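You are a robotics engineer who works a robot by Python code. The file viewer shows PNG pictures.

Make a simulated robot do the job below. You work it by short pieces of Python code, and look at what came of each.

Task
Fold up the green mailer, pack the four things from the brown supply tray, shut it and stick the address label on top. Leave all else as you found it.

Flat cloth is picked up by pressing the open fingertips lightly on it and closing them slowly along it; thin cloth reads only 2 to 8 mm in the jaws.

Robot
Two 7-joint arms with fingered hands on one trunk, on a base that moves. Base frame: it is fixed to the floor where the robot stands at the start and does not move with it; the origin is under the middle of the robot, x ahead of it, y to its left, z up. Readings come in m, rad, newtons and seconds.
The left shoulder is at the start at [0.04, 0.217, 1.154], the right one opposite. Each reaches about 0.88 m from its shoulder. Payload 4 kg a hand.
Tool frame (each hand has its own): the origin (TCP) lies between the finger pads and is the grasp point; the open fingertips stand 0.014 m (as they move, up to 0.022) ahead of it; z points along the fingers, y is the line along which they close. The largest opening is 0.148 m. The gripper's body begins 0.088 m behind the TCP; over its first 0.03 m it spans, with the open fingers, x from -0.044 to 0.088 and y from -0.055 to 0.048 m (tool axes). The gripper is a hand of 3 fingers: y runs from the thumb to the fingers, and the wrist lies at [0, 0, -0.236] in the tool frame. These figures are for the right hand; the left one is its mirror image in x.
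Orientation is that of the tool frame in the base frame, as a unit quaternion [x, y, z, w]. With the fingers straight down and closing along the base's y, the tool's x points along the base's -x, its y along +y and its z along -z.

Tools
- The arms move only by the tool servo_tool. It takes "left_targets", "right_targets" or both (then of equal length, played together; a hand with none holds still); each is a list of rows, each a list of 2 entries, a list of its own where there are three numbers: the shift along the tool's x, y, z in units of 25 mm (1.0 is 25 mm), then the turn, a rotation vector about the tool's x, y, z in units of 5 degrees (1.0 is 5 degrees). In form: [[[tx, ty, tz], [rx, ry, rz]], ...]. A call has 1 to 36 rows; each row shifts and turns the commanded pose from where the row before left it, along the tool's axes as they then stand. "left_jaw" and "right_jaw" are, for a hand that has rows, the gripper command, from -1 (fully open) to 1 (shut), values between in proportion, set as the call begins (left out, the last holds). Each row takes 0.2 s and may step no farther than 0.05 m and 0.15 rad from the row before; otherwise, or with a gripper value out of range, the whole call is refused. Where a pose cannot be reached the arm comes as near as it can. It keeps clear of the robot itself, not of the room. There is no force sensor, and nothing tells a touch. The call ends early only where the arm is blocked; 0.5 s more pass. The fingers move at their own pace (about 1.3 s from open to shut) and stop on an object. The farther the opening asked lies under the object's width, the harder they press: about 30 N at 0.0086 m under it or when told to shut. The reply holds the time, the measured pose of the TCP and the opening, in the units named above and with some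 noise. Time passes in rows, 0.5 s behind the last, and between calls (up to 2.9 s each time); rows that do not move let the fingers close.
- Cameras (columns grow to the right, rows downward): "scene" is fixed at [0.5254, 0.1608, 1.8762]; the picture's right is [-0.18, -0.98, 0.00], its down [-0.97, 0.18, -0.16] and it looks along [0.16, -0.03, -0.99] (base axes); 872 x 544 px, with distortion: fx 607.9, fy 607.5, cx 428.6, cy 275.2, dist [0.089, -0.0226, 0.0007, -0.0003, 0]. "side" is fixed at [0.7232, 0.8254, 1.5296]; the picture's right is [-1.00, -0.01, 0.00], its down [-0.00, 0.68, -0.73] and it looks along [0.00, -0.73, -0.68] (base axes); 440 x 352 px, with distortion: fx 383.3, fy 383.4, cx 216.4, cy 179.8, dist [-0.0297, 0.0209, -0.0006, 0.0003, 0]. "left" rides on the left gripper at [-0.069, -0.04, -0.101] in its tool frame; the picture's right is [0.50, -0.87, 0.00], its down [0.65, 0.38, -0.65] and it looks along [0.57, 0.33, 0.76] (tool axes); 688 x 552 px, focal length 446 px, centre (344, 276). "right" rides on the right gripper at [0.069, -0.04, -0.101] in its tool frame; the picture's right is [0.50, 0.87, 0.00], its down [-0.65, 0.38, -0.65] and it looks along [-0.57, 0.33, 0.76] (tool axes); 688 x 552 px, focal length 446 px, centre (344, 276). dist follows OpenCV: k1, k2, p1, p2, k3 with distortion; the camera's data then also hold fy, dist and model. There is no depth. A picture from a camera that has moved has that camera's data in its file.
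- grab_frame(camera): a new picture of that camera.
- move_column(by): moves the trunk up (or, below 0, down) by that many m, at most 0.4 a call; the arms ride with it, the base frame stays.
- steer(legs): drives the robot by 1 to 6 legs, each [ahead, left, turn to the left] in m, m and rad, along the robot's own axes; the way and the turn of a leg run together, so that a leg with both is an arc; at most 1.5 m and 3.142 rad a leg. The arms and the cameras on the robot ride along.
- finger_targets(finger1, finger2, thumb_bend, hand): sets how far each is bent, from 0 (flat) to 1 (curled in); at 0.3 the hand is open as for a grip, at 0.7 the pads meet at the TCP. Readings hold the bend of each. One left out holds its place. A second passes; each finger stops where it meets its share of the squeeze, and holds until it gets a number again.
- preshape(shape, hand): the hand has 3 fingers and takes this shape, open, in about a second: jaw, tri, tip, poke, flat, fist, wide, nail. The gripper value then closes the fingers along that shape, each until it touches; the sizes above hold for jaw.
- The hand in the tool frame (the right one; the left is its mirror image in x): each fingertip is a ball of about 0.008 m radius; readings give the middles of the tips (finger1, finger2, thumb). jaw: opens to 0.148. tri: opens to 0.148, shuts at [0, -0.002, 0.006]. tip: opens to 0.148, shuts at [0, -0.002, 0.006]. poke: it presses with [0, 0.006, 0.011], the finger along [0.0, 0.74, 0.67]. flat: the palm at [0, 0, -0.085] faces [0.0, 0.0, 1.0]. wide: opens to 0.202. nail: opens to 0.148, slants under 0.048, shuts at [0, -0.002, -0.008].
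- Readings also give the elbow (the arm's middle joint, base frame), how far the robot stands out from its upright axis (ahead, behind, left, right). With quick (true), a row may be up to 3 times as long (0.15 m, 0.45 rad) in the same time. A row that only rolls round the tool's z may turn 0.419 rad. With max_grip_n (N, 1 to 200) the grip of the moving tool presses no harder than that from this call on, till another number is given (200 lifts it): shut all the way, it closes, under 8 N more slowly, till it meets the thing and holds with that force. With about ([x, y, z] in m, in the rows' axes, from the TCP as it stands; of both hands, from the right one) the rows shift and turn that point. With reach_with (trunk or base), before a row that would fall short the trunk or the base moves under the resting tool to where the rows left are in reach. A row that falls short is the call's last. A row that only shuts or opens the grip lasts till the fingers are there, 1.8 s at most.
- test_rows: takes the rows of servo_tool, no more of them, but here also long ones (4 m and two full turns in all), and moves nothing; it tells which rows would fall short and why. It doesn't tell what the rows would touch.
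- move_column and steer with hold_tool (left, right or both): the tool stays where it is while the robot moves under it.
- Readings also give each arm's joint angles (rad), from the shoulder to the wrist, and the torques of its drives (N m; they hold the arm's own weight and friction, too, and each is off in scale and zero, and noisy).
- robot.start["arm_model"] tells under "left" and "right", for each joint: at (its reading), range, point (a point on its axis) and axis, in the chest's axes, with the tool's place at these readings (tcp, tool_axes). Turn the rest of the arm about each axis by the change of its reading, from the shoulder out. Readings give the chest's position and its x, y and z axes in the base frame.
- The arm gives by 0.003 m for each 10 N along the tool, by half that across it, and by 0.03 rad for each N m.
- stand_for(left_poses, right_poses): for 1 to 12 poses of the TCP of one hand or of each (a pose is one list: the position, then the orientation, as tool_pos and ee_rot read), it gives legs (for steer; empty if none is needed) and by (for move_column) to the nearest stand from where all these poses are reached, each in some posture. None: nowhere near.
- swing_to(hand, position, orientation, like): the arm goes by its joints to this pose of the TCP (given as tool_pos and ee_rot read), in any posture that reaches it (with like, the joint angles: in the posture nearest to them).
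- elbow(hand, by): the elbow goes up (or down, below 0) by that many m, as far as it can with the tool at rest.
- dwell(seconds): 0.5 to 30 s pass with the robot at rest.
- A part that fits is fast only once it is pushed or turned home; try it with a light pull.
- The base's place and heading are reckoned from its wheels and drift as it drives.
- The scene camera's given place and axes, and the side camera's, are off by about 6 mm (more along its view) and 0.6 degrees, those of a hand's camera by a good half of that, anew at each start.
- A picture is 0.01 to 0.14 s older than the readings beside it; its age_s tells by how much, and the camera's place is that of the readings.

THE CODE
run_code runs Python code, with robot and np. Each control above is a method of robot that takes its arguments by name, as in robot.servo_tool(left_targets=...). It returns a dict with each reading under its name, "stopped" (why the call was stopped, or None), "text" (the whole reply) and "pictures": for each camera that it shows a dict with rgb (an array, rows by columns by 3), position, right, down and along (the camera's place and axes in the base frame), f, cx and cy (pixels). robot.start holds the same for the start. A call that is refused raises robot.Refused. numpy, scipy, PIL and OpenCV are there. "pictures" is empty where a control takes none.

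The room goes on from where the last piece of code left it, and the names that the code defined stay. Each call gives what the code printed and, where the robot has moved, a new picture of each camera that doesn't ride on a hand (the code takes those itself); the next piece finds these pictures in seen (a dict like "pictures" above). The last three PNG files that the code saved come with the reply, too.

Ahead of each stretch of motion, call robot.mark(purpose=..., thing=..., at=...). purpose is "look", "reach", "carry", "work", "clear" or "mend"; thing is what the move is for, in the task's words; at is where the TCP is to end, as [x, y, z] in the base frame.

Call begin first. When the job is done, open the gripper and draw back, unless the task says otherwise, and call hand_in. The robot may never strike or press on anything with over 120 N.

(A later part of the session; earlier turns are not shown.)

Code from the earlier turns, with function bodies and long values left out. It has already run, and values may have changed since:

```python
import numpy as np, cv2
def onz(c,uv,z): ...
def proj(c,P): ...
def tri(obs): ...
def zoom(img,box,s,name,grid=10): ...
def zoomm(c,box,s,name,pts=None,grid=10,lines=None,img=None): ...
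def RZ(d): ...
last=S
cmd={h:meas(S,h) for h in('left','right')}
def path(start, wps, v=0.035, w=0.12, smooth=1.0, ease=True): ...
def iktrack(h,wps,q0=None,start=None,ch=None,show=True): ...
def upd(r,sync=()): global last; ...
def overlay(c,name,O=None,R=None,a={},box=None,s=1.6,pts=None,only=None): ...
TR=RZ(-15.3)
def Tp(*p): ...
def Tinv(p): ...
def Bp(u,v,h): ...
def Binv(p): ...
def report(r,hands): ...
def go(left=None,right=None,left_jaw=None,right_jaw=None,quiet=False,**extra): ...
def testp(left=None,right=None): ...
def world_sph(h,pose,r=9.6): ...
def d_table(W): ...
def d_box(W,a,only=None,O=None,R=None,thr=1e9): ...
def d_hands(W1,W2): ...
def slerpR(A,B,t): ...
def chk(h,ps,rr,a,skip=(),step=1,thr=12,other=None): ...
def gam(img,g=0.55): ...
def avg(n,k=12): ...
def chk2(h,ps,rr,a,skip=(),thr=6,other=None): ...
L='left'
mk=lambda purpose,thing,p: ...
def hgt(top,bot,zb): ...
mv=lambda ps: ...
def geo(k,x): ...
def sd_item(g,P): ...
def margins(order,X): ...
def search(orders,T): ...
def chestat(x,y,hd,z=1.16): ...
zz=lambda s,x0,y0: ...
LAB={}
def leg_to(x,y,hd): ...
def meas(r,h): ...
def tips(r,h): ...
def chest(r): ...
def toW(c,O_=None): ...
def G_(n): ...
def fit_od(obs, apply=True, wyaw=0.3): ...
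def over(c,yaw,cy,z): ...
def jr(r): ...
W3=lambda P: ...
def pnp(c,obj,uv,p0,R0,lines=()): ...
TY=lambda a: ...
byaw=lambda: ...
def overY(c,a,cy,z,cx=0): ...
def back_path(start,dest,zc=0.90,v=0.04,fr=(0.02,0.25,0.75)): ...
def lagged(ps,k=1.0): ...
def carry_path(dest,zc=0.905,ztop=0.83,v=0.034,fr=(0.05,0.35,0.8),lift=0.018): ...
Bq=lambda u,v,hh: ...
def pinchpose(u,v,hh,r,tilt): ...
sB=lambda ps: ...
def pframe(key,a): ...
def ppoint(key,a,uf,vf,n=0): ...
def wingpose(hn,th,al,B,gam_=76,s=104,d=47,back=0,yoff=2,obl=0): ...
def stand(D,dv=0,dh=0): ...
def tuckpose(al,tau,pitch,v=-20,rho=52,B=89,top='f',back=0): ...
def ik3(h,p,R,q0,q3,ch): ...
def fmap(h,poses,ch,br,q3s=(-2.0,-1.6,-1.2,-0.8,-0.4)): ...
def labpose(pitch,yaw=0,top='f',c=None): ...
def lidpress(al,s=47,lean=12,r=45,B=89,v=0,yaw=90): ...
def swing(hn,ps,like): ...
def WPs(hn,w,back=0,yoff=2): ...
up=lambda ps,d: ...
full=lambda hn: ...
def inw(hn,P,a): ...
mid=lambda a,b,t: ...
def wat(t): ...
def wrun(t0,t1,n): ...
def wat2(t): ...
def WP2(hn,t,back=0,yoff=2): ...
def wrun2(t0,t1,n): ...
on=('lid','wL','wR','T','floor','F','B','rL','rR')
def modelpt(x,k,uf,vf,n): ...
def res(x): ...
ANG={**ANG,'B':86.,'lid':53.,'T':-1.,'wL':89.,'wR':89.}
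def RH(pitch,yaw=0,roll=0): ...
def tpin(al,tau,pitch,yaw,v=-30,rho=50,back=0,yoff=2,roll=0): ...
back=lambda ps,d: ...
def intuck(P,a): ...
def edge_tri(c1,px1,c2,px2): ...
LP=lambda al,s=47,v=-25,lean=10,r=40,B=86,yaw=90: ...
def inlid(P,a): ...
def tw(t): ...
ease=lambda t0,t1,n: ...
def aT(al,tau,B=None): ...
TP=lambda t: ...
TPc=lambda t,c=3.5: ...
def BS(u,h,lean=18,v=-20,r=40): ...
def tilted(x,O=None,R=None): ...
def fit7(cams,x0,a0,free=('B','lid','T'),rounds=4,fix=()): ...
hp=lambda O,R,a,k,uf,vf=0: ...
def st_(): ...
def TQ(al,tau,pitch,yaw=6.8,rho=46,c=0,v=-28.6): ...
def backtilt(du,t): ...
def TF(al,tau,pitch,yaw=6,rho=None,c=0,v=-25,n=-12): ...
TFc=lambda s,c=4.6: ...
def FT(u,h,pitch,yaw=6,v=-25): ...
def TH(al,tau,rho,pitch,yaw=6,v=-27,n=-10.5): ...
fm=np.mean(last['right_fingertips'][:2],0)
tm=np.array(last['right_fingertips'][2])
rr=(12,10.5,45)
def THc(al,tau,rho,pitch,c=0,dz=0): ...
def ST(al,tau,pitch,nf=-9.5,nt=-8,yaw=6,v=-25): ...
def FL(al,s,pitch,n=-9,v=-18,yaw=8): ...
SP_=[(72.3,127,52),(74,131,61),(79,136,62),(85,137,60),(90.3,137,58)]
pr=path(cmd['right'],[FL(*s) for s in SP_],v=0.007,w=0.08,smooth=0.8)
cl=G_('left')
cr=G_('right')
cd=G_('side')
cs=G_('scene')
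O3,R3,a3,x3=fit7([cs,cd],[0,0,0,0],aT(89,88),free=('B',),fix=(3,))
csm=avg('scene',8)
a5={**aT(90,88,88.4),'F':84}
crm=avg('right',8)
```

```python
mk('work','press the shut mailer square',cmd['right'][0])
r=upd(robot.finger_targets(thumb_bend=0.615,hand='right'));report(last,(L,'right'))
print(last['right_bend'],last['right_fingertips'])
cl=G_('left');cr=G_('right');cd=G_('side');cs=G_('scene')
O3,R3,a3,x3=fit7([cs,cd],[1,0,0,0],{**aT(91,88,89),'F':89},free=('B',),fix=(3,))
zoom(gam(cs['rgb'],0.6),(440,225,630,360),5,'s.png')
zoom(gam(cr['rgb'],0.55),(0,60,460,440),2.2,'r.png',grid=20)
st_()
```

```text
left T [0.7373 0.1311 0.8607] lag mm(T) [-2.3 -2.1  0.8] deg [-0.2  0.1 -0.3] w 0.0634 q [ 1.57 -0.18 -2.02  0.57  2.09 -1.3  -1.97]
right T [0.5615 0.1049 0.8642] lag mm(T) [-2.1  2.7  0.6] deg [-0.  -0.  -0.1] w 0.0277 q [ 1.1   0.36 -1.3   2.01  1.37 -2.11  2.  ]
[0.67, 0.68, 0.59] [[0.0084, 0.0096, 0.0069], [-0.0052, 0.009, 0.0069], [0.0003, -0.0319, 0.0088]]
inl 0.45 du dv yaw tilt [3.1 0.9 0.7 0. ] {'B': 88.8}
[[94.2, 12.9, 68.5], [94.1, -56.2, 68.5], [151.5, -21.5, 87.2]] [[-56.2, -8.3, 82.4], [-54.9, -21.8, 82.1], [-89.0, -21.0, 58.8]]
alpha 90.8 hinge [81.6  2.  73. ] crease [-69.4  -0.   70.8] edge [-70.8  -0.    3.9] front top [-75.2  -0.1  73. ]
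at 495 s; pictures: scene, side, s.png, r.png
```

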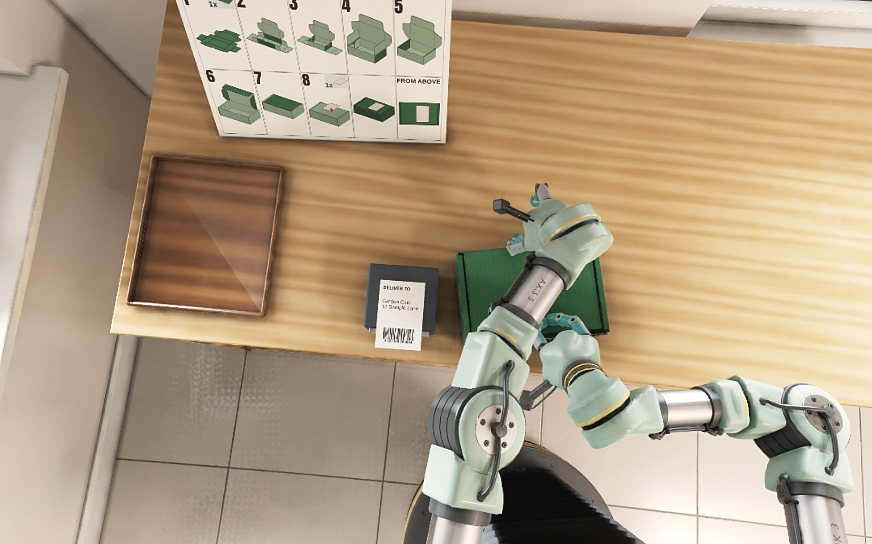

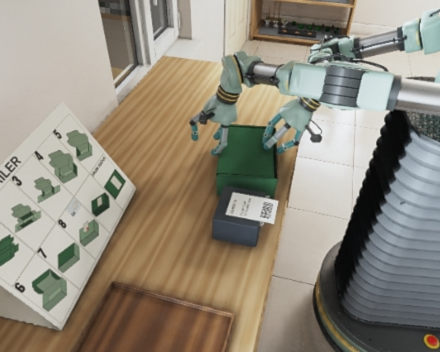

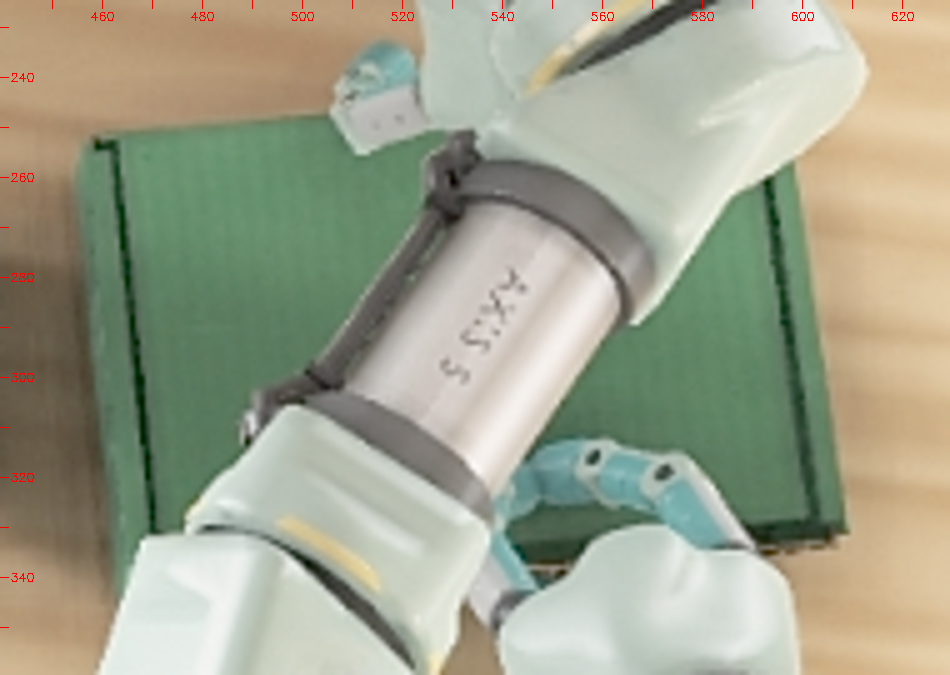

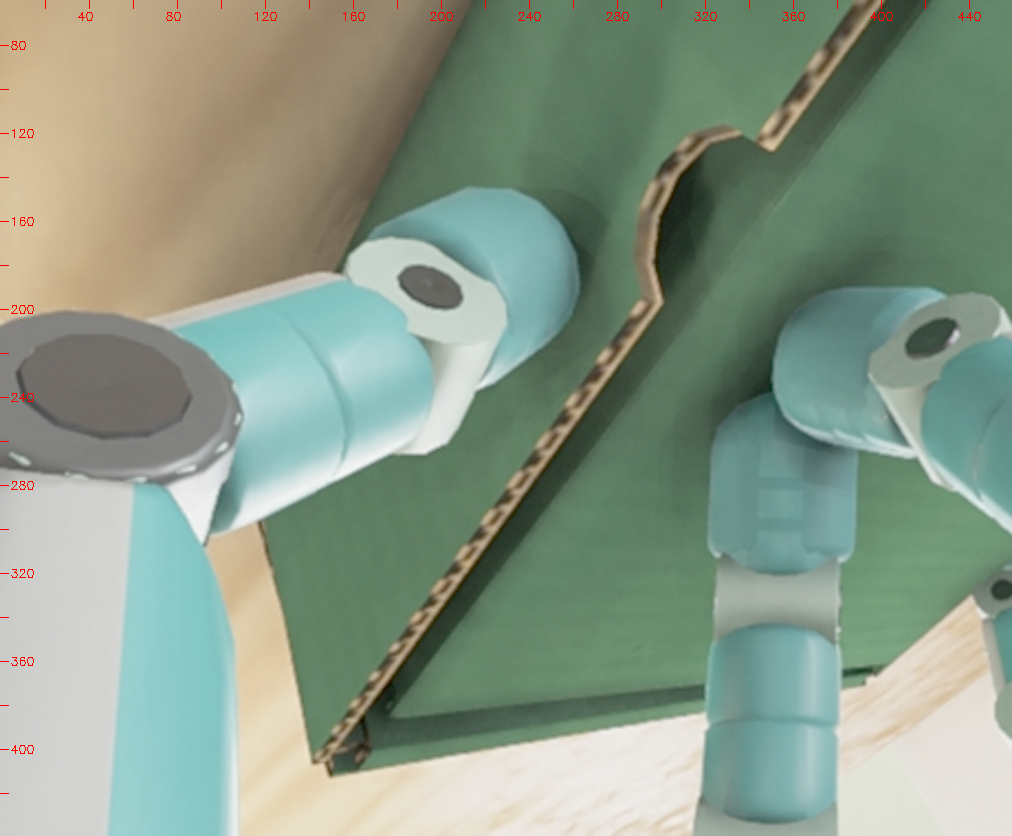

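```python
BO=O3.copy();BR=R3.copy();Bn=88.8;ANG={**ANG,'B':88.8,'lid':92.,'T':88.,'F':88.};print(byaw(),Tinv(BO))
print({k:np.round(Tinv(v),4) for k,v in LAB.items()} if isinstance(LAB,dict) else np.round(Tinv(np.array(LAB)),4))
LC=Tp(0.521,0.3522,0.852);print(np.round(Binv(LC)))
for pit,yaw in((12,0),(18,0),(18,-10),(12,-12),(18,12)):
    gl=labpose(pit,yaw,'t');pre=back(gl,42)
    m1=up(cmd[L],(8,3,45));m2=(Bp(10,130,185),slerpR(cmd[L][1],gl[1],0.45));m3=(pre[0]+[0,0,0.045],slerpR(cmd[L][1],gl[1],0.85))
    pl=path(cmd[L],[m1,m2,m3,pre,gl],v=0.04)
    print(pit,yaw,len(pl),testp(pl));q=iktrack(L,[m1,m2,m3,pre],show=False);print(np.round(q,2))
```

```text
10.348934582634614 [0.6271 0.1355 0.781 ]
{'FL': array([0.6254, 0.3926, 0.8517]), 'FR': array([0.6265, 0.3146, 0.8529]), 'NR': array([0.5101, 0.3131, 0.8514]), 'NL': array([0.5089, 0.3905, 0.8511])}
[-65. 232.  71.]
12 0 14 every row is in reach
[ 1.35  0.88 -2.45  2.32 -0.15 -1.84 -0.42]
18 0 14 every row is in reach
[ 1.43  0.91 -2.43  2.38 -0.04 -1.73 -0.52]
18 -10 14 every row is in reach
[ 1.39  1.11 -2.32  2.31 -0.37 -1.23 -0.76]
12 -12 14 every row is in reach
[ 1.3   1.11 -2.3   2.23 -0.59 -1.24 -0.64]
18 12 14 left hand would fall short: row 11 (row 11: joint 4 at its end (1 is at the shoulder); short by 0.011 m and 0.017 rad; another posture of the arm reaches the last pose; with reach_with the robot looks for a place from which the rows are in reach)
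[ 1.44  0.65 -2.48  2.4   0.52 -2.33 -0.04]
at 495 s; pictures: scene, side
```

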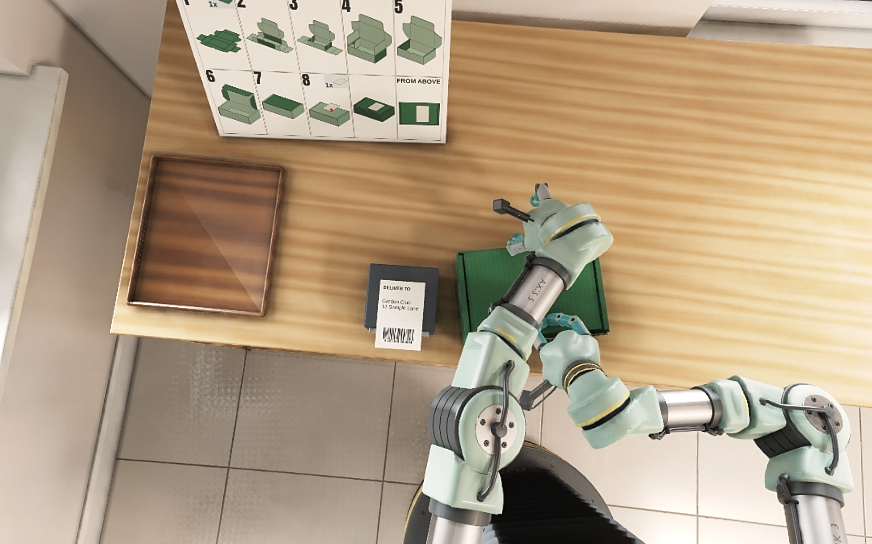

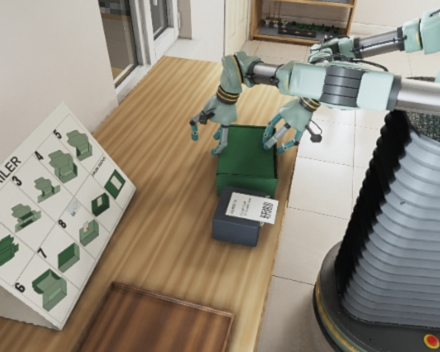

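```python
def labplace(pit,yaw,h,u=-45,v=0):
    t=np.radians(pit);Ry=BR@RZ(yaw);z=Ry@np.array([np.cos(t),0,-np.sin(t)]);y=-Ry@np.array([np.sin(t),0,np.cos(t)])
    return (Bp(u,v,h)-z*0.006+y*0.002,np.c_[np.cross(y,z),y,z])
aC=dict(ANG)
for yaw in(0,-8,-15):
    gl=labpose(6,yaw,'t');pre=back(gl,42)
    m1=up(cmd[L],(8,3,45));m2=(Bp(10,130,185),slerpR(cmd[L][1],gl[1],0.45));m3=(pre[0]+[0,0,0.045],slerpR(cmd[L][1],gl[1],0.85))
    pl=path(cmd[L],[m1,m2,m3,pre,gl,up(gl,(-10,0,40)),labplace(12,yaw-0.7,130),labplace(22,yaw-0.7,93),labplace(22,yaw-0.7,93,u=-85)],v=0.04)
    print(yaw,testp(pl));iktrack(L,[m1,m2,m3,pre,gl,labplace(12,yaw-0.7,130),labplace(22,yaw-0.7,93)])
    print(d_box(world_sph(L,labplace(22,yaw-0.7,93),9.6),aC,thr=15),d_table(world_sph(L,gl,26)))
def RP(u,v,h,pitch=66,yaw=62):
    R=RH(pitch,yaw);return (Bp(u,v,h)-R@fm,R)
for yaw in(30,45,62):
    p=RP(38,0,84,yaw=yaw);print(yaw,d_hands(world_sph('right',p,(12,10.5,31)),world_sph(L,labplace(22,-8,93),(9.6,9.6,30))),d_box(world_sph('right',p,(12,10.5,31)),aC,thr=10));iktrack('right',[RP(10,-110,150,yaw=yaw),p])
```

```text
0 every row is in reach
left [ 1.6  -0.23 -1.96  0.39  2.16 -1.41 -2.07] err 0.000 elbow [0.45 0.1  1.15] wrist [ 0.68 -0.06  1.13]
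left [ 2.01  0.46 -2.29  2.05  1.03 -1.18 -0.86] err 0.000 elbow [0.45 0.35 1.28] wrist [0.49 0.13 1.12]
left [ 1.51  0.91 -2.47  2.46  0.03 -1.83 -0.47] err 0.000 elbow [0.39 0.5  1.12] wrist [0.33 0.27 0.96]
left [ 1.28  0.85 -2.46  2.24 -0.22 -1.95 -0.31] err 0.000 elbow [0.39 0.48 1.06] wrist [0.32 0.28 0.88]
left [ 1.34  0.78 -2.45  2.13 -0.18 -1.86 -0.29] err 0.000 elbow [0.41 0.46 1.07] wrist [0.36 0.27 0.88]
left [ 1.17  0.19 -1.83  2.01  0.67 -2.4  -0.47] err 0.000 elbow [0.45 0.25 1.  ] wrist [ 0.36 -0.01  0.96]
left [ 1.18  0.2  -1.81  1.98  0.77 -2.27 -0.52] err 0.000 elbow [0.46 0.25 1.01] wrist [ 0.37 -0.01  0.96]
{'F': (4.9, 'f2m'), 'lid': (4.8, 'f1d'), 'T': (6.6, 'f2m')} (42.9, 'f2m')
-8 every row is in reach
left [ 1.6  -0.23 -1.96  0.39  2.16 -1.41 -2.07] err 0.000 elbow [0.45 0.1  1.15] wrist [ 0.68 -0.06  1.13]
left [ 1.98  0.52 -2.25  2.06  0.99 -1.12 -0.96] err 0.000 elbow [0.44 0.37 1.27] wrist [0.49 0.14 1.12]
left [ 1.5   1.07 -2.4   2.41 -0.23 -1.44 -0.67] err 0.000 elbow [0.34 0.54 1.12] wrist [0.34 0.3  0.96]
left [ 1.26  1.   -2.38  2.19 -0.55 -1.56 -0.46] err 0.000 elbow [0.35 0.52 1.07] wrist [0.34 0.31 0.88]
left [ 1.29  0.92 -2.35  2.09 -0.49 -1.51 -0.44] err 0.000 elbow [0.37 0.5  1.07] wrist [0.37 0.3  0.88]
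left [ 1.14  0.29 -1.8   2.08  0.42 -2.11 -0.72] err 0.000 elbow [0.45 0.29 1.  ] wrist [0.37 0.03 0.96]
left [ 1.15  0.29 -1.78  2.05  0.56 -2.03 -0.76] err 0.000 elbow [0.45 0.29 1.  ] wrist [0.38 0.02 0.96]
{'F': (5.0, 'f2m'), 'lid': (4.8, 'f1d'), 'T': (6.5, 'f2d')} (42.2, 'f1m')
-15 every row is in reach
left [ 1.6  -0.23 -1.96  0.39  2.16 -1.41 -2.07] err 0.000 elbow [0.45 0.1  1.15] wrist [ 0.68 -0.06  1.13]
left [ 1.96  0.57 -2.22  2.06  0.96 -1.06 -1.05] err 0.000 elbow [0.44 0.39 1.26] wrist [0.5  0.15 1.12]
left [ 1.45  1.19 -2.29  2.36 -0.41 -1.11 -0.79] err 0.000 elbow [0.31 0.56 1.12] wrist [0.35 0.33 0.96]
left [ 1.2   1.11 -2.25  2.13 -0.81 -1.23 -0.5 ] err 0.000 elbow [0.32 0.54 1.07] wrist [0.35 0.34 0.88]
left [ 1.23  1.02 -2.22  2.04 -0.75 -1.21 -0.49] err 0.000 elbow [0.35 0.52 1.07] wrist [0.39 0.32 0.88]
left [ 1.13  0.38 -1.78  2.11  0.25 -1.86 -0.89] err 0.000 elbow [0.44 0.32 1.  ] wrist [0.37 0.05 0.96]
left [ 1.14  0.38 -1.76  2.08  0.42 -1.8  -0.94] err 0.000 elbow [0.45 0.32 1.  ] wrist [0.39 0.05 0.96]
{'F': (4.6, 'f2m'), 'lid': (4.7, 'f1d'), 'T': (6.3, 'f2d')} (41.3, 'f1m')
30 (-13, 'cam', 'thp') {'lid': (-10.0, 'thd')}
right [ 1.24  0.54 -1.06  1.7   1.72 -1.88  1.05] err 0.000 elbow [ 0.36 -0.38  1.06] wrist [ 0.55 -0.19  1.15]
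right [ 1.16  0.25 -1.11  1.44  1.47 -1.76  1.01] err 0.000 elbow [ 0.4  -0.28  1.02] wrist [ 0.58 -0.08  1.08]
45 (-7, 'cam', 'thp') {'lid': (-10.0, 'thd')}
right [ 1.23  0.56 -1.03  1.62  1.81 -1.83  0.68] err 0.000 elbow [ 0.36 -0.39  1.06] wrist [ 0.56 -0.22  1.15]
right [ 1.16  0.27 -1.08  1.38  1.56 -1.71  0.65] err 0.000 elbow [ 0.4  -0.29  1.02] wrist [ 0.6  -0.11  1.08]
62 (21, 'f1m', 'thd') {'lid': (-10.0, 'thd')}
right [ 1.24  0.54 -1.01  1.49  1.94 -1.83  0.3 ] err 0.000 elbow [ 0.36 -0.38  1.06] wrist [ 0.58 -0.24  1.15]
right [ 1.18  0.26 -1.04  1.25  1.69 -1.7   0.24] err 0.000 elbow [ 0.4  -0.29  1.03] wrist [ 0.62 -0.13  1.08]
at 495 s; pictures: scene, side
```

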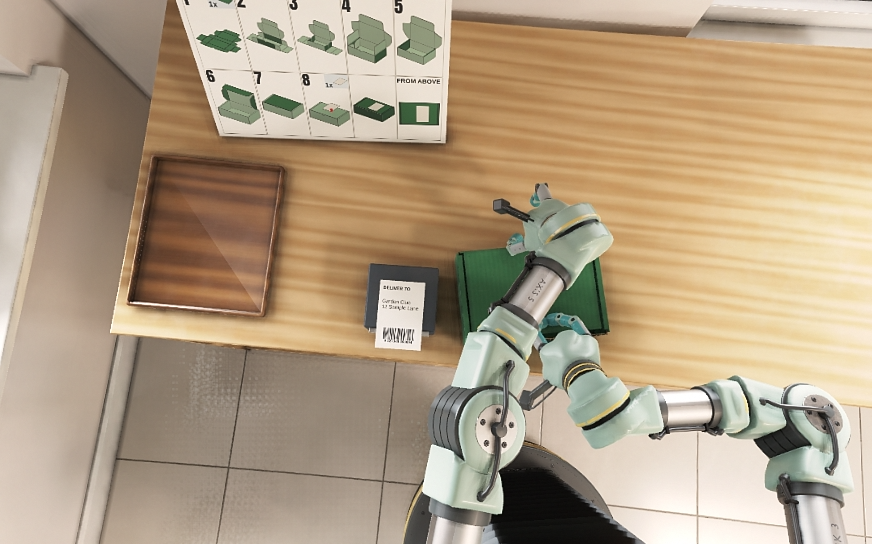

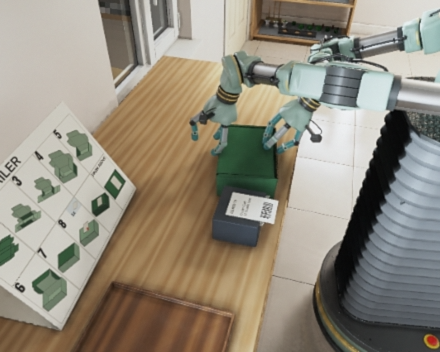

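```python
YL=-8
gl=labpose(6,YL,'t');pre=back(gl,42)
m1=up(cmd[L],(4,3,40));m0=up(cmd[L],(7,0,8));m2=(Bp(10,130,185),slerpR(cmd[L][1],gl[1],0.45));m3=(pre[0]+[0,0,0.05],slerpR(cmd[L][1],gl[1],0.85))
m1=(m1[0],slerpR(cmd[L][1],gl[1],0.08))
pl=path(cmd[L],[m0+(0.012,),m1+(0.025,),m2,m3,pre+(0.025,)],v=0.042,w=0.13)
RW=RP(25,-135,150,68,70)
r0=up(cmd['right'],(-7,0,4));r1=up(cmd['right'],(-10,-8,45))
pr=path(cmd['right'],[r0+(0.009,),r1+(0.025,),RW],v=0.03,w=0.12)
print(len(pl),len(pr),testp(pl,pr))
chk2(L,pl[1:],30,aC,thr=10,other=lambda i:world_sph('right',pr[min(i+1,len(pr)-1)],(12,10.5,31)));chk('right',pr,(12,10.5,31),aC,thr=8)
```

```text
15 13 every row is in reach
dispenser 14
0 [-72. -21.  85.] {'F': (5.2, 'thd'), 'lid': (1.5, 'f2d'), 'T': (4.8, 'f1d')}
at 495 s; pictures: scene, side
```

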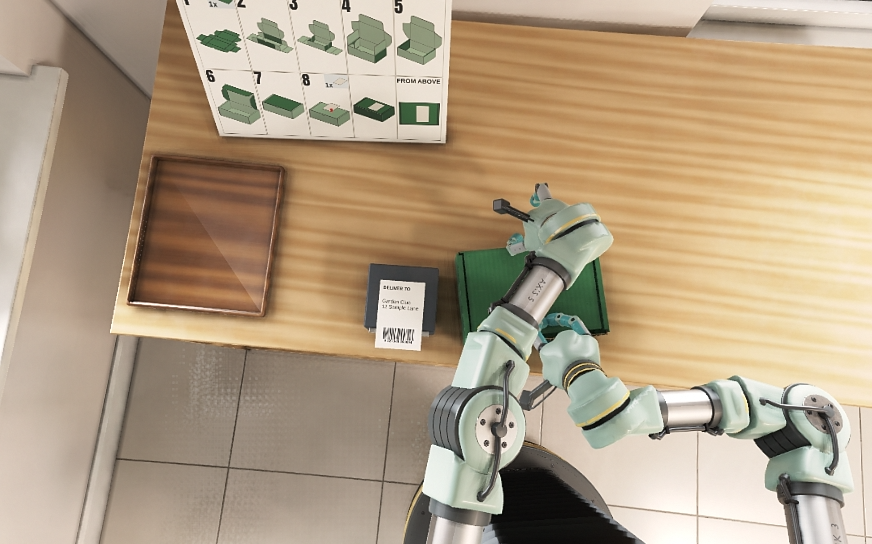

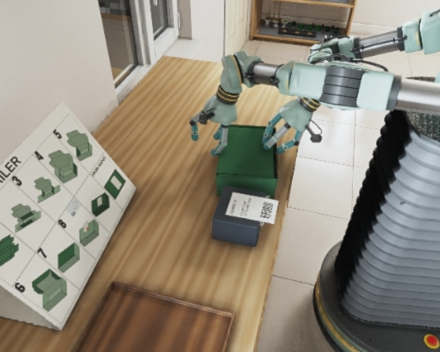

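```python
mk('clear','the shut mailer',m1[0])
r=go(pl[:3],pr[:3],quiet=True)
mk('reach','the address label',gl[0])
r=go(pl[3:],pr[3:],left_jaw=jr(26))
print(last['left_bend'],last['right_bend'])
cl=G_('left');cs=G_('scene');cd=G_('side')
LABp=np.array([LAB[k] for k in('FL','FR','NR','NL','FL')])
zoomm(cl,(0,0,688,552),1.4,'l.png',lines=[LABp],grid=20)
zoomm(cs,(350,225,630,375),3.6,'s.png',lines=[LABp])
zoomm(cd,(195,110,320,250),6,'d.png',lines=[LABp])
```

```text
TEXT ["left joints allow a turn about the tool's z of: [1.222, -4.887]", "right joints allow a turn about the tool's z of: [0.873, -5.061]"]
TEXT ["left joints allow a turn about the tool's z of: [2.618, -6.283]", "right joints allow a turn about the tool's z of: [3.142, -3.491]"]
left T [0.4715 0.3578 0.8565] lag mm(T) [-2.  -0.9  1.5] deg [-0.  -0.  -0.2] w 0.0361 q [ 1.09  1.07 -2.14  2.22 -0.61 -1.42 -0.62]
right T [ 0.6765 -0.0013  0.9341] lag mm(T) [ 0.6  2.1 -0.3] deg [-0.2  0.   0.2] w 0.0201 q [ 1.24  0.5  -0.91  1.34  2.02 -2.    0.11]
[0.61, 0.61, 0.61] [0.68, 0.68, 0.62]
at 500 s; pictures: scene, side, l.png, s.png, d.png
```

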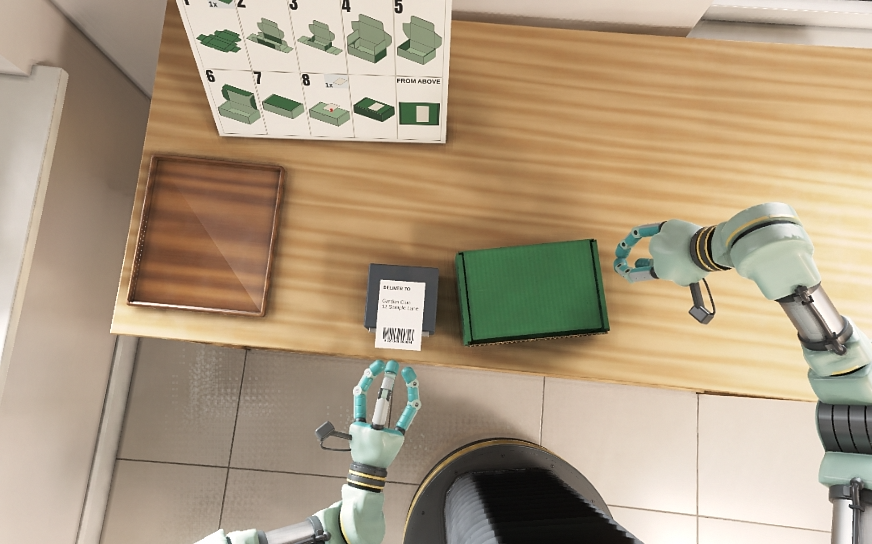

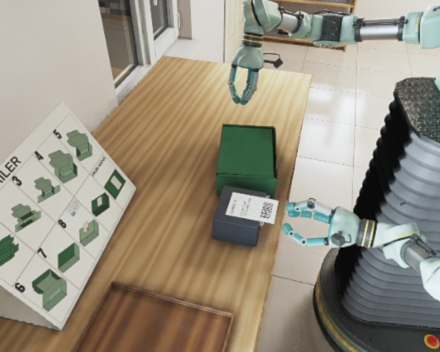

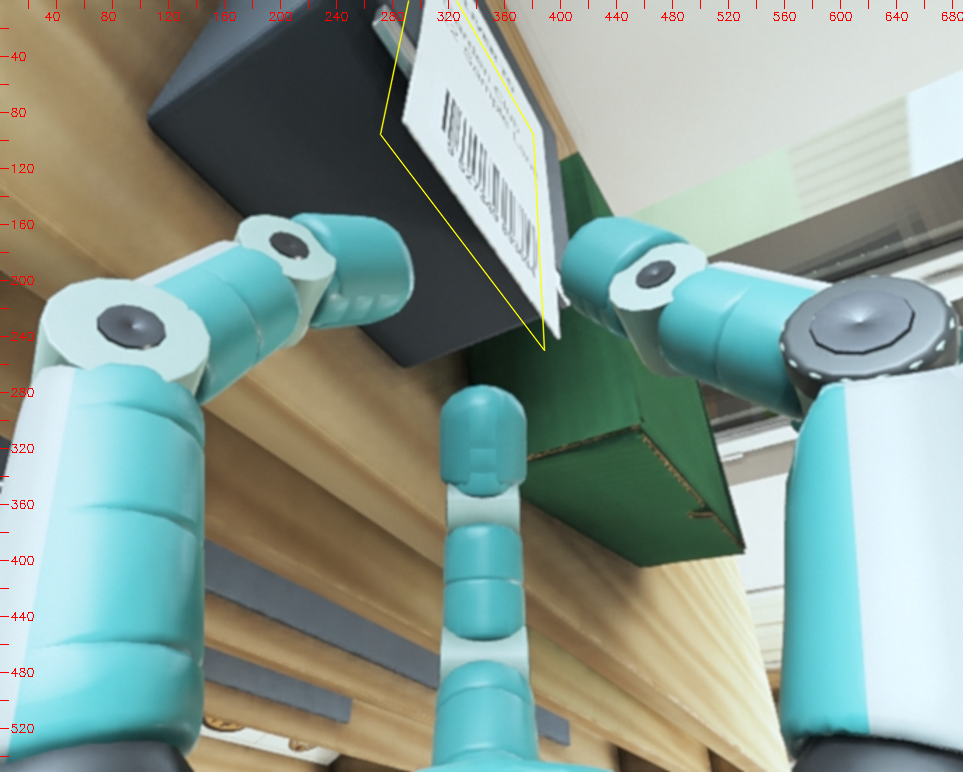

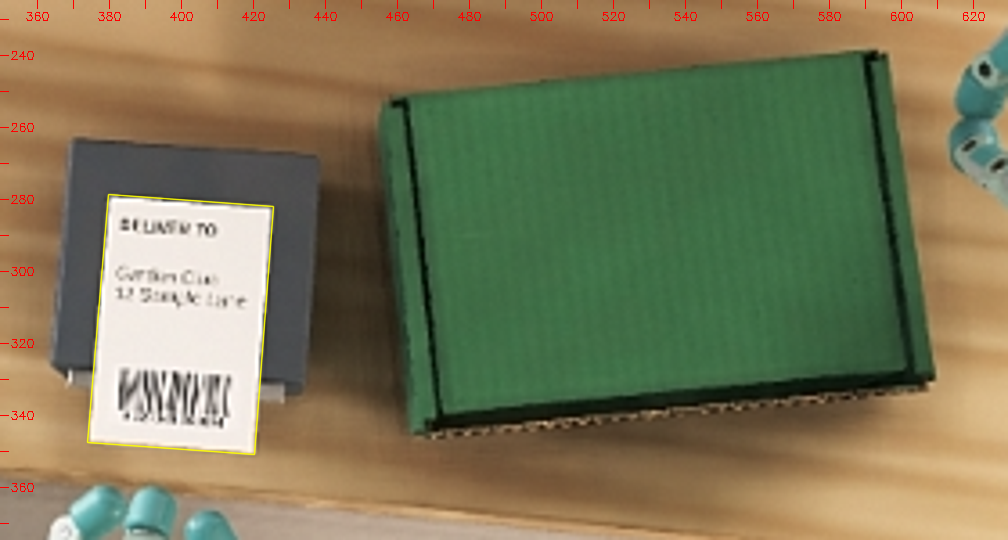

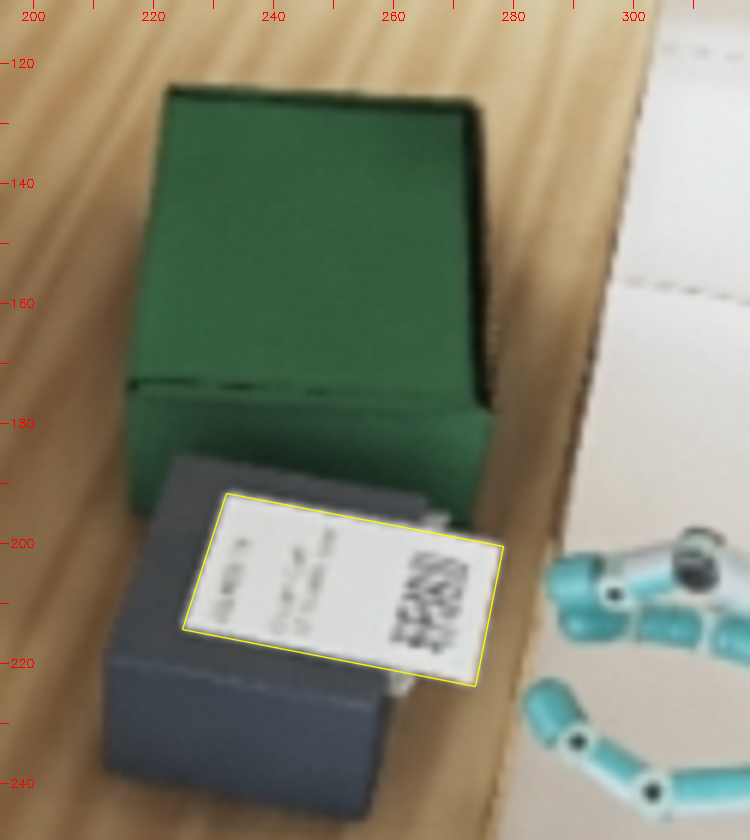

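```python
clm=avg('left',6);clm['rgb']=clm['rgb'].astype(np.uint8)
zoomm(clm,(240,0,430,260),4,'l.png',grid=10)
overlay(clm,'a.png',BO,BR,aC,box=(300,80,560,420),s=2.6,only=('F','SL','rL','lid'))
```

```text
at 500 s; pictures: l.png, a.png
```

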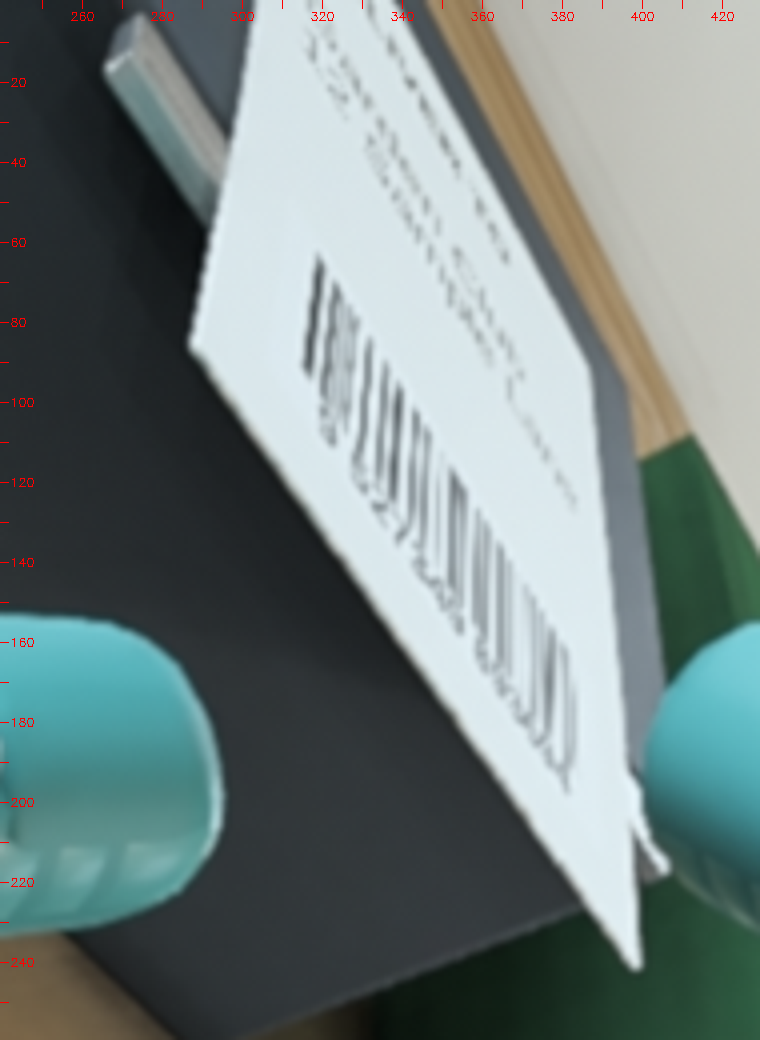

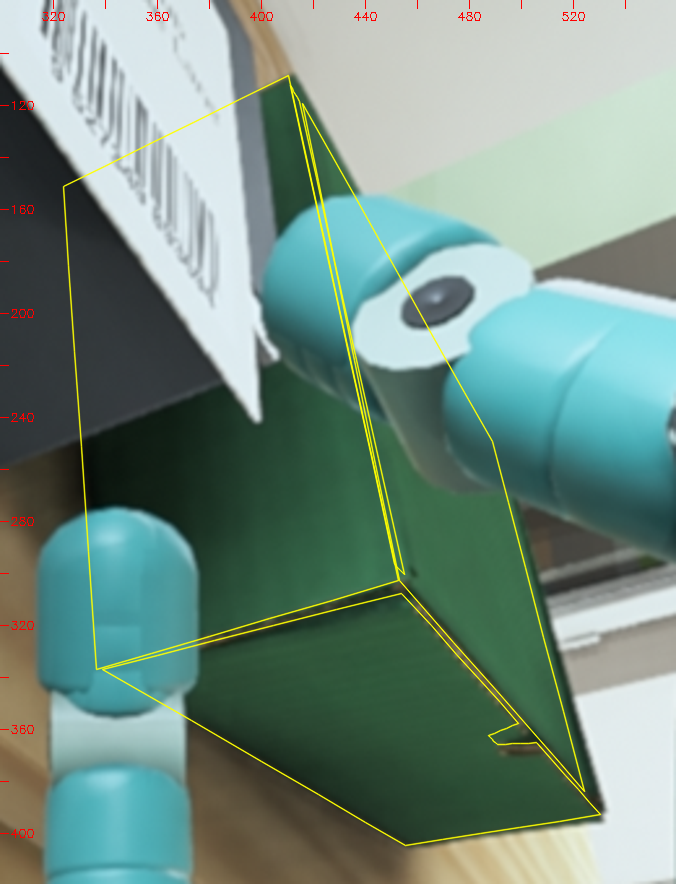

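```python
LAB2={}
for k,px in(('NL',(286.8,86)),('NR',(398.7,242)),('FR',(387,91))):
    P,e=tri([(clm,px),(cs,proj(cs,[LAB[k]])[0])]);LAB2[k]=P;print(k,np.round(Tinv(P),4),e)
    P,e=tri([(clm,px),(cs,proj(cs,[LAB[k]])[0]),(cd,proj(cd,[LAB[k]])[0])]);print('   3 views',np.round(Tinv(P),4),e)
zl=np.mean([p[2] for p in LAB2.values()])
print('bar front top corners',np.round(Tinv(onz(clm,(266,16),zl-0.001)),4),np.round(Tinv(onz(clm,(407,217),zl-0.001)),4))
f36=zz(3.6,350,225);print(np.round(Tinv(onz(cs,f36(284,402),zl)),4),np.round(Tinv(onz(cs,f36(68,387),zl)),4))
print(np.round(Tinv(tips(last,L)),4))
```

```text
NL [0.5089 0.3903 0.8568] [array([0.5, 1.3]), array([-0.2, -0.1])]
   3 views [0.509  0.3911 0.8551] [array([-5.8,  1.4]), array([-0.6, -0.2]), array([ 0.1, -0.9])]
NR [0.5105 0.3136 0.8563] [array([0.6, 2. ]), array([-0.3, -0.4])]
   3 views [0.5103 0.3143 0.8552] [array([-2.7,  2.3]), array([-0.8, -0.3]), array([ 0. , -0.7])]
FR [0.6261 0.3149 0.8571] [array([0.3, 0.8]), array([-0.2, -0.2])]
   3 views [0.6262 0.3155 0.856 ] [array([-1.9,  0.9]), array([-0.5, -0.1]), array([ 0.1, -0.6])]
bar front top corners [0.5303 0.4032 0.8557] [0.5392 0.2998 0.8557]
[0.535  0.3013 0.8567] [0.5331 0.4016 0.8567]
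[[0.3992 0.1787 0.5907]
 [0.6724 0.255  1.0355]
 [0.5568 0.2175 0.8813]]
at 500 s; pictures: none, as the robot has not moved
```

```python
dz=0.8567-0.8518
LABp=np.array([LAB[k] for k in('FL','FR','NR','NL','FL')])+[0,0,dz]
LC=Tp(0.5215,0.3522,0.8567)
gl=labpose(5,YL,'t',c=LC);gin=labpose(5,YL,'t',c=LC+[0,0,0.002])
pl=path(cmd[L],[back(gin,25),gin],v=0.010,smooth=0.8);print(len(pl),testp(pl))
r=go(pl,None)
print([np.round(Tinv(t),4).tolist() for t in tips(last,L)])
cl=G_('left');cs=G_('scene')
zoomm(cl,(0,0,688,552),1.4,'l.png',lines=[LABp],grid=20)
zoomm(cs,(350,255,450,395),6,'s.png')
```

```text
6 every row is in reach
TEXT ["left joints allow a turn about the tool's z of: [2.618, -6.283]"]
left T [0.5131 0.3518 0.8566] lag mm(T) [-2.3 -1.3 -0.6] deg [-0.   0.1 -0.3] w 0.0361 q [ 1.14  1.   -2.12  2.13 -0.56 -1.38 -0.6 ]
[[0.5211, 0.3735, 0.8432], [0.5133, 0.3291, 0.843], [0.521, 0.3507, 0.8815]]
at 502 s; pictures: scene, side, l.png, s.png
```

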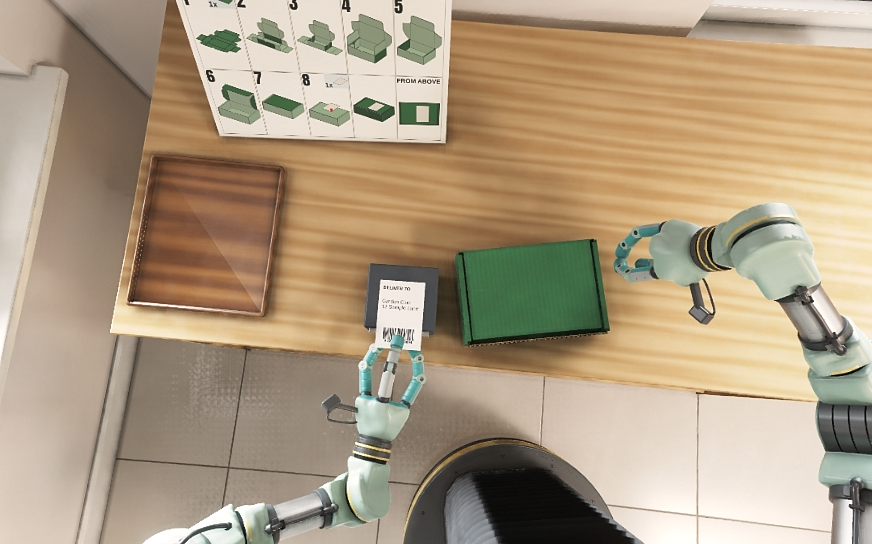

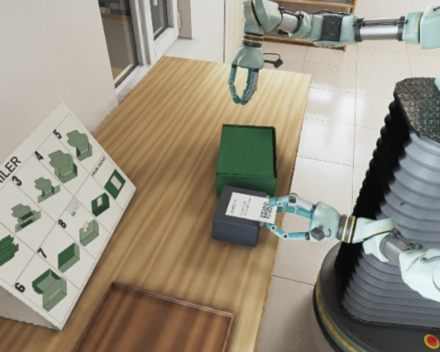

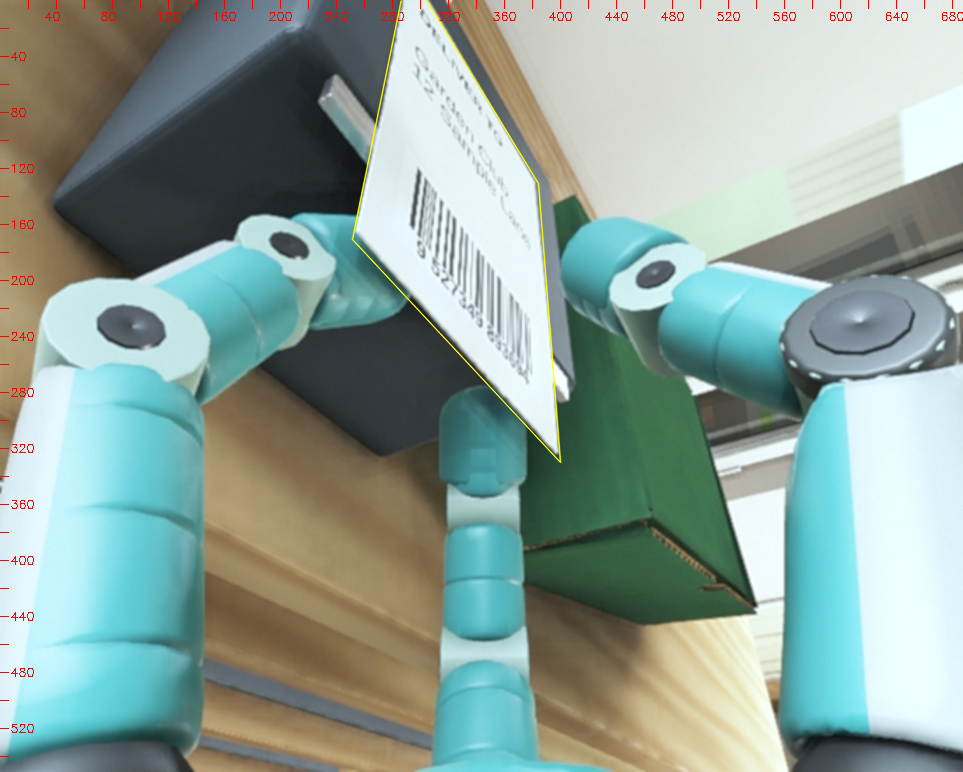

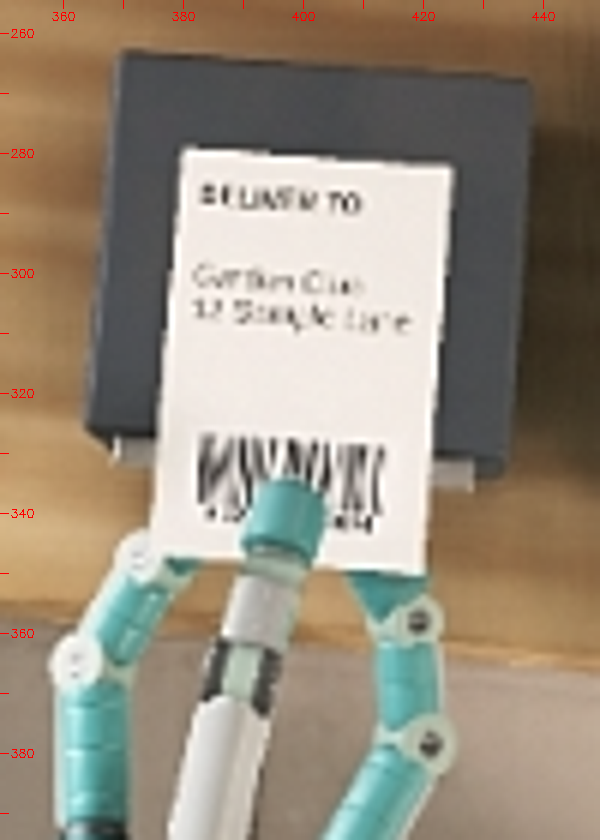

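```python
g2=(gin[0]+TR@np.array([0.003,0.0005,-0.002]),gin[1])
mk('reach','the address label',g2[0])
r=go([mid(gin,g2,0.7),g2,g2,g2],None,left_jaw=1,max_grip_n=15)
print([np.round(Tinv(t),4).tolist() for t in tips(last,L)],last['left_bend'])
cl=G_('left');cs=G_('scene')
zoomm(cl,(0,0,688,552),1.4,'l.png',lines=[LABp],grid=20)
zoomm(cs,(350,255,450,395),6,'s.png',lines=[LABp])
```

```text
TEXT ["left joints allow a turn about the tool's z of: [2.618, -6.283]"]
left T [0.5167 0.3528 0.8544] lag mm(T) [-1.7 -0.8 -0.8] deg [-0.   0.2 -0.2] w 0.0 q [ 1.14  1.   -2.12  2.11 -0.57 -1.37 -0.6 ]
[[0.5238, 0.3588, 0.8483], [0.5212, 0.344, 0.8493], [0.5238, 0.3523, 0.8622]] [0.69, 0.69, 0.7]
at 503 s; pictures: scene, side, l.png, s.png
```

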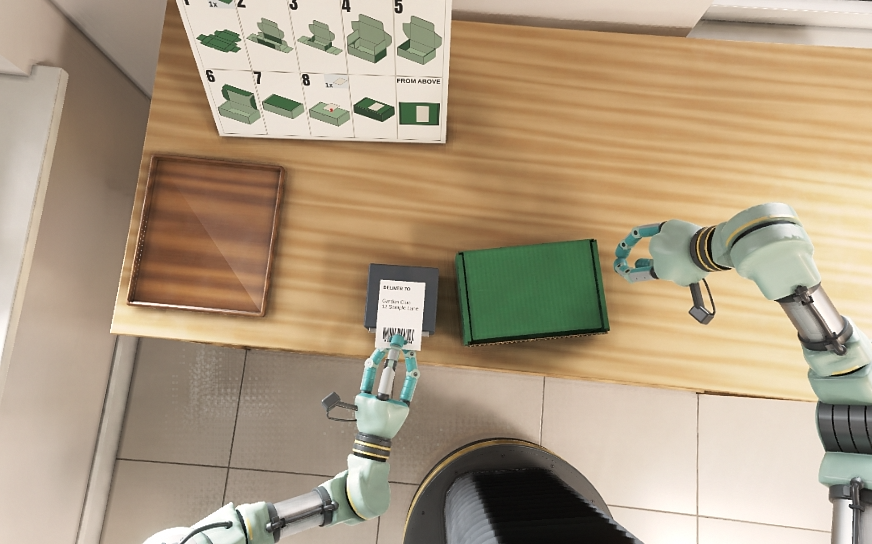

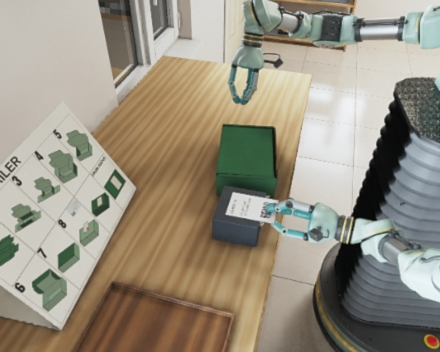

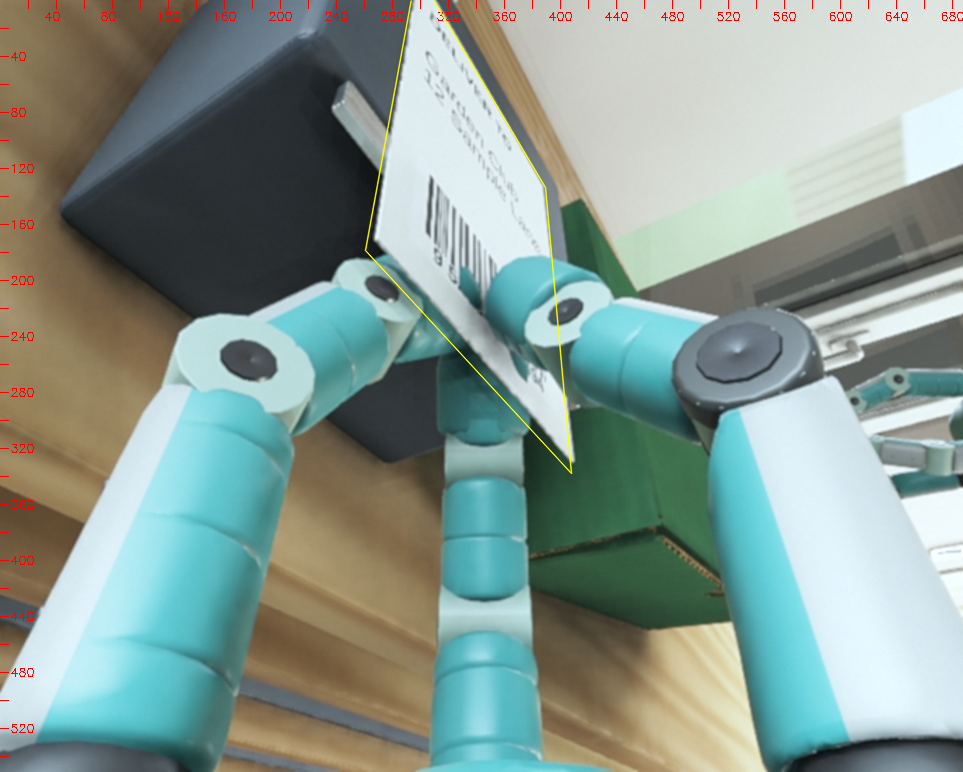

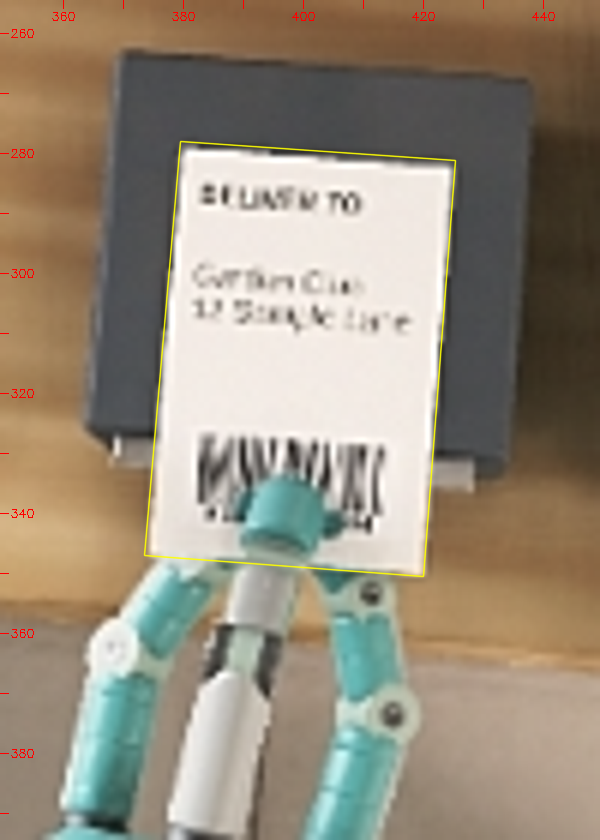

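```python
upT=lambda ps,d:(ps[0]+TR@np.array(d)/1000,ps[1])
p1=upT(g2,(-6,0,10));p2=upT(g2,(-14,0,32))
pl=path(cmd[L],[p1+(0.004,),p2+(0.008,)],smooth=0.8);print(len(pl),testp(pl))
mk('carry','the address label',labplace(20,YL-0.7,95)[0])
r=go(pl,None)
print([np.round(Tinv(t),4).tolist() for t in tips(last,L)],last['left_bend'])
cl=G_('left');cs=G_('scene');cd=G_('side')
zoomm(cl,(0,0,688,552),1.4,'l.png',grid=20)
zoomm(cs,(350,255,450,395),6,'s.png',lines=[LABp])
zoomm(cd,(195,160,320,260),7,'d.png',lines=[LABp])
```

```text
7 every row is in reach
TEXT ["left joints allow a turn about the tool's z of: [2.618, -6.283]"]
left T [0.5007 0.352  0.8856] lag mm(T) [-3.7 -1.6 -1.6] deg [-0.   0.2 -0.2] w 0.0 q [ 1.18  1.06 -2.11  2.24 -0.52 -1.37 -0.68]
[[0.506, 0.3562, 0.8814], [0.5052, 0.3464, 0.8811], [0.5069, 0.3502, 0.8923]] [0.71, 0.71, 0.7]
at 505 s; pictures: scene, side, l.png, s.png, d.png
```

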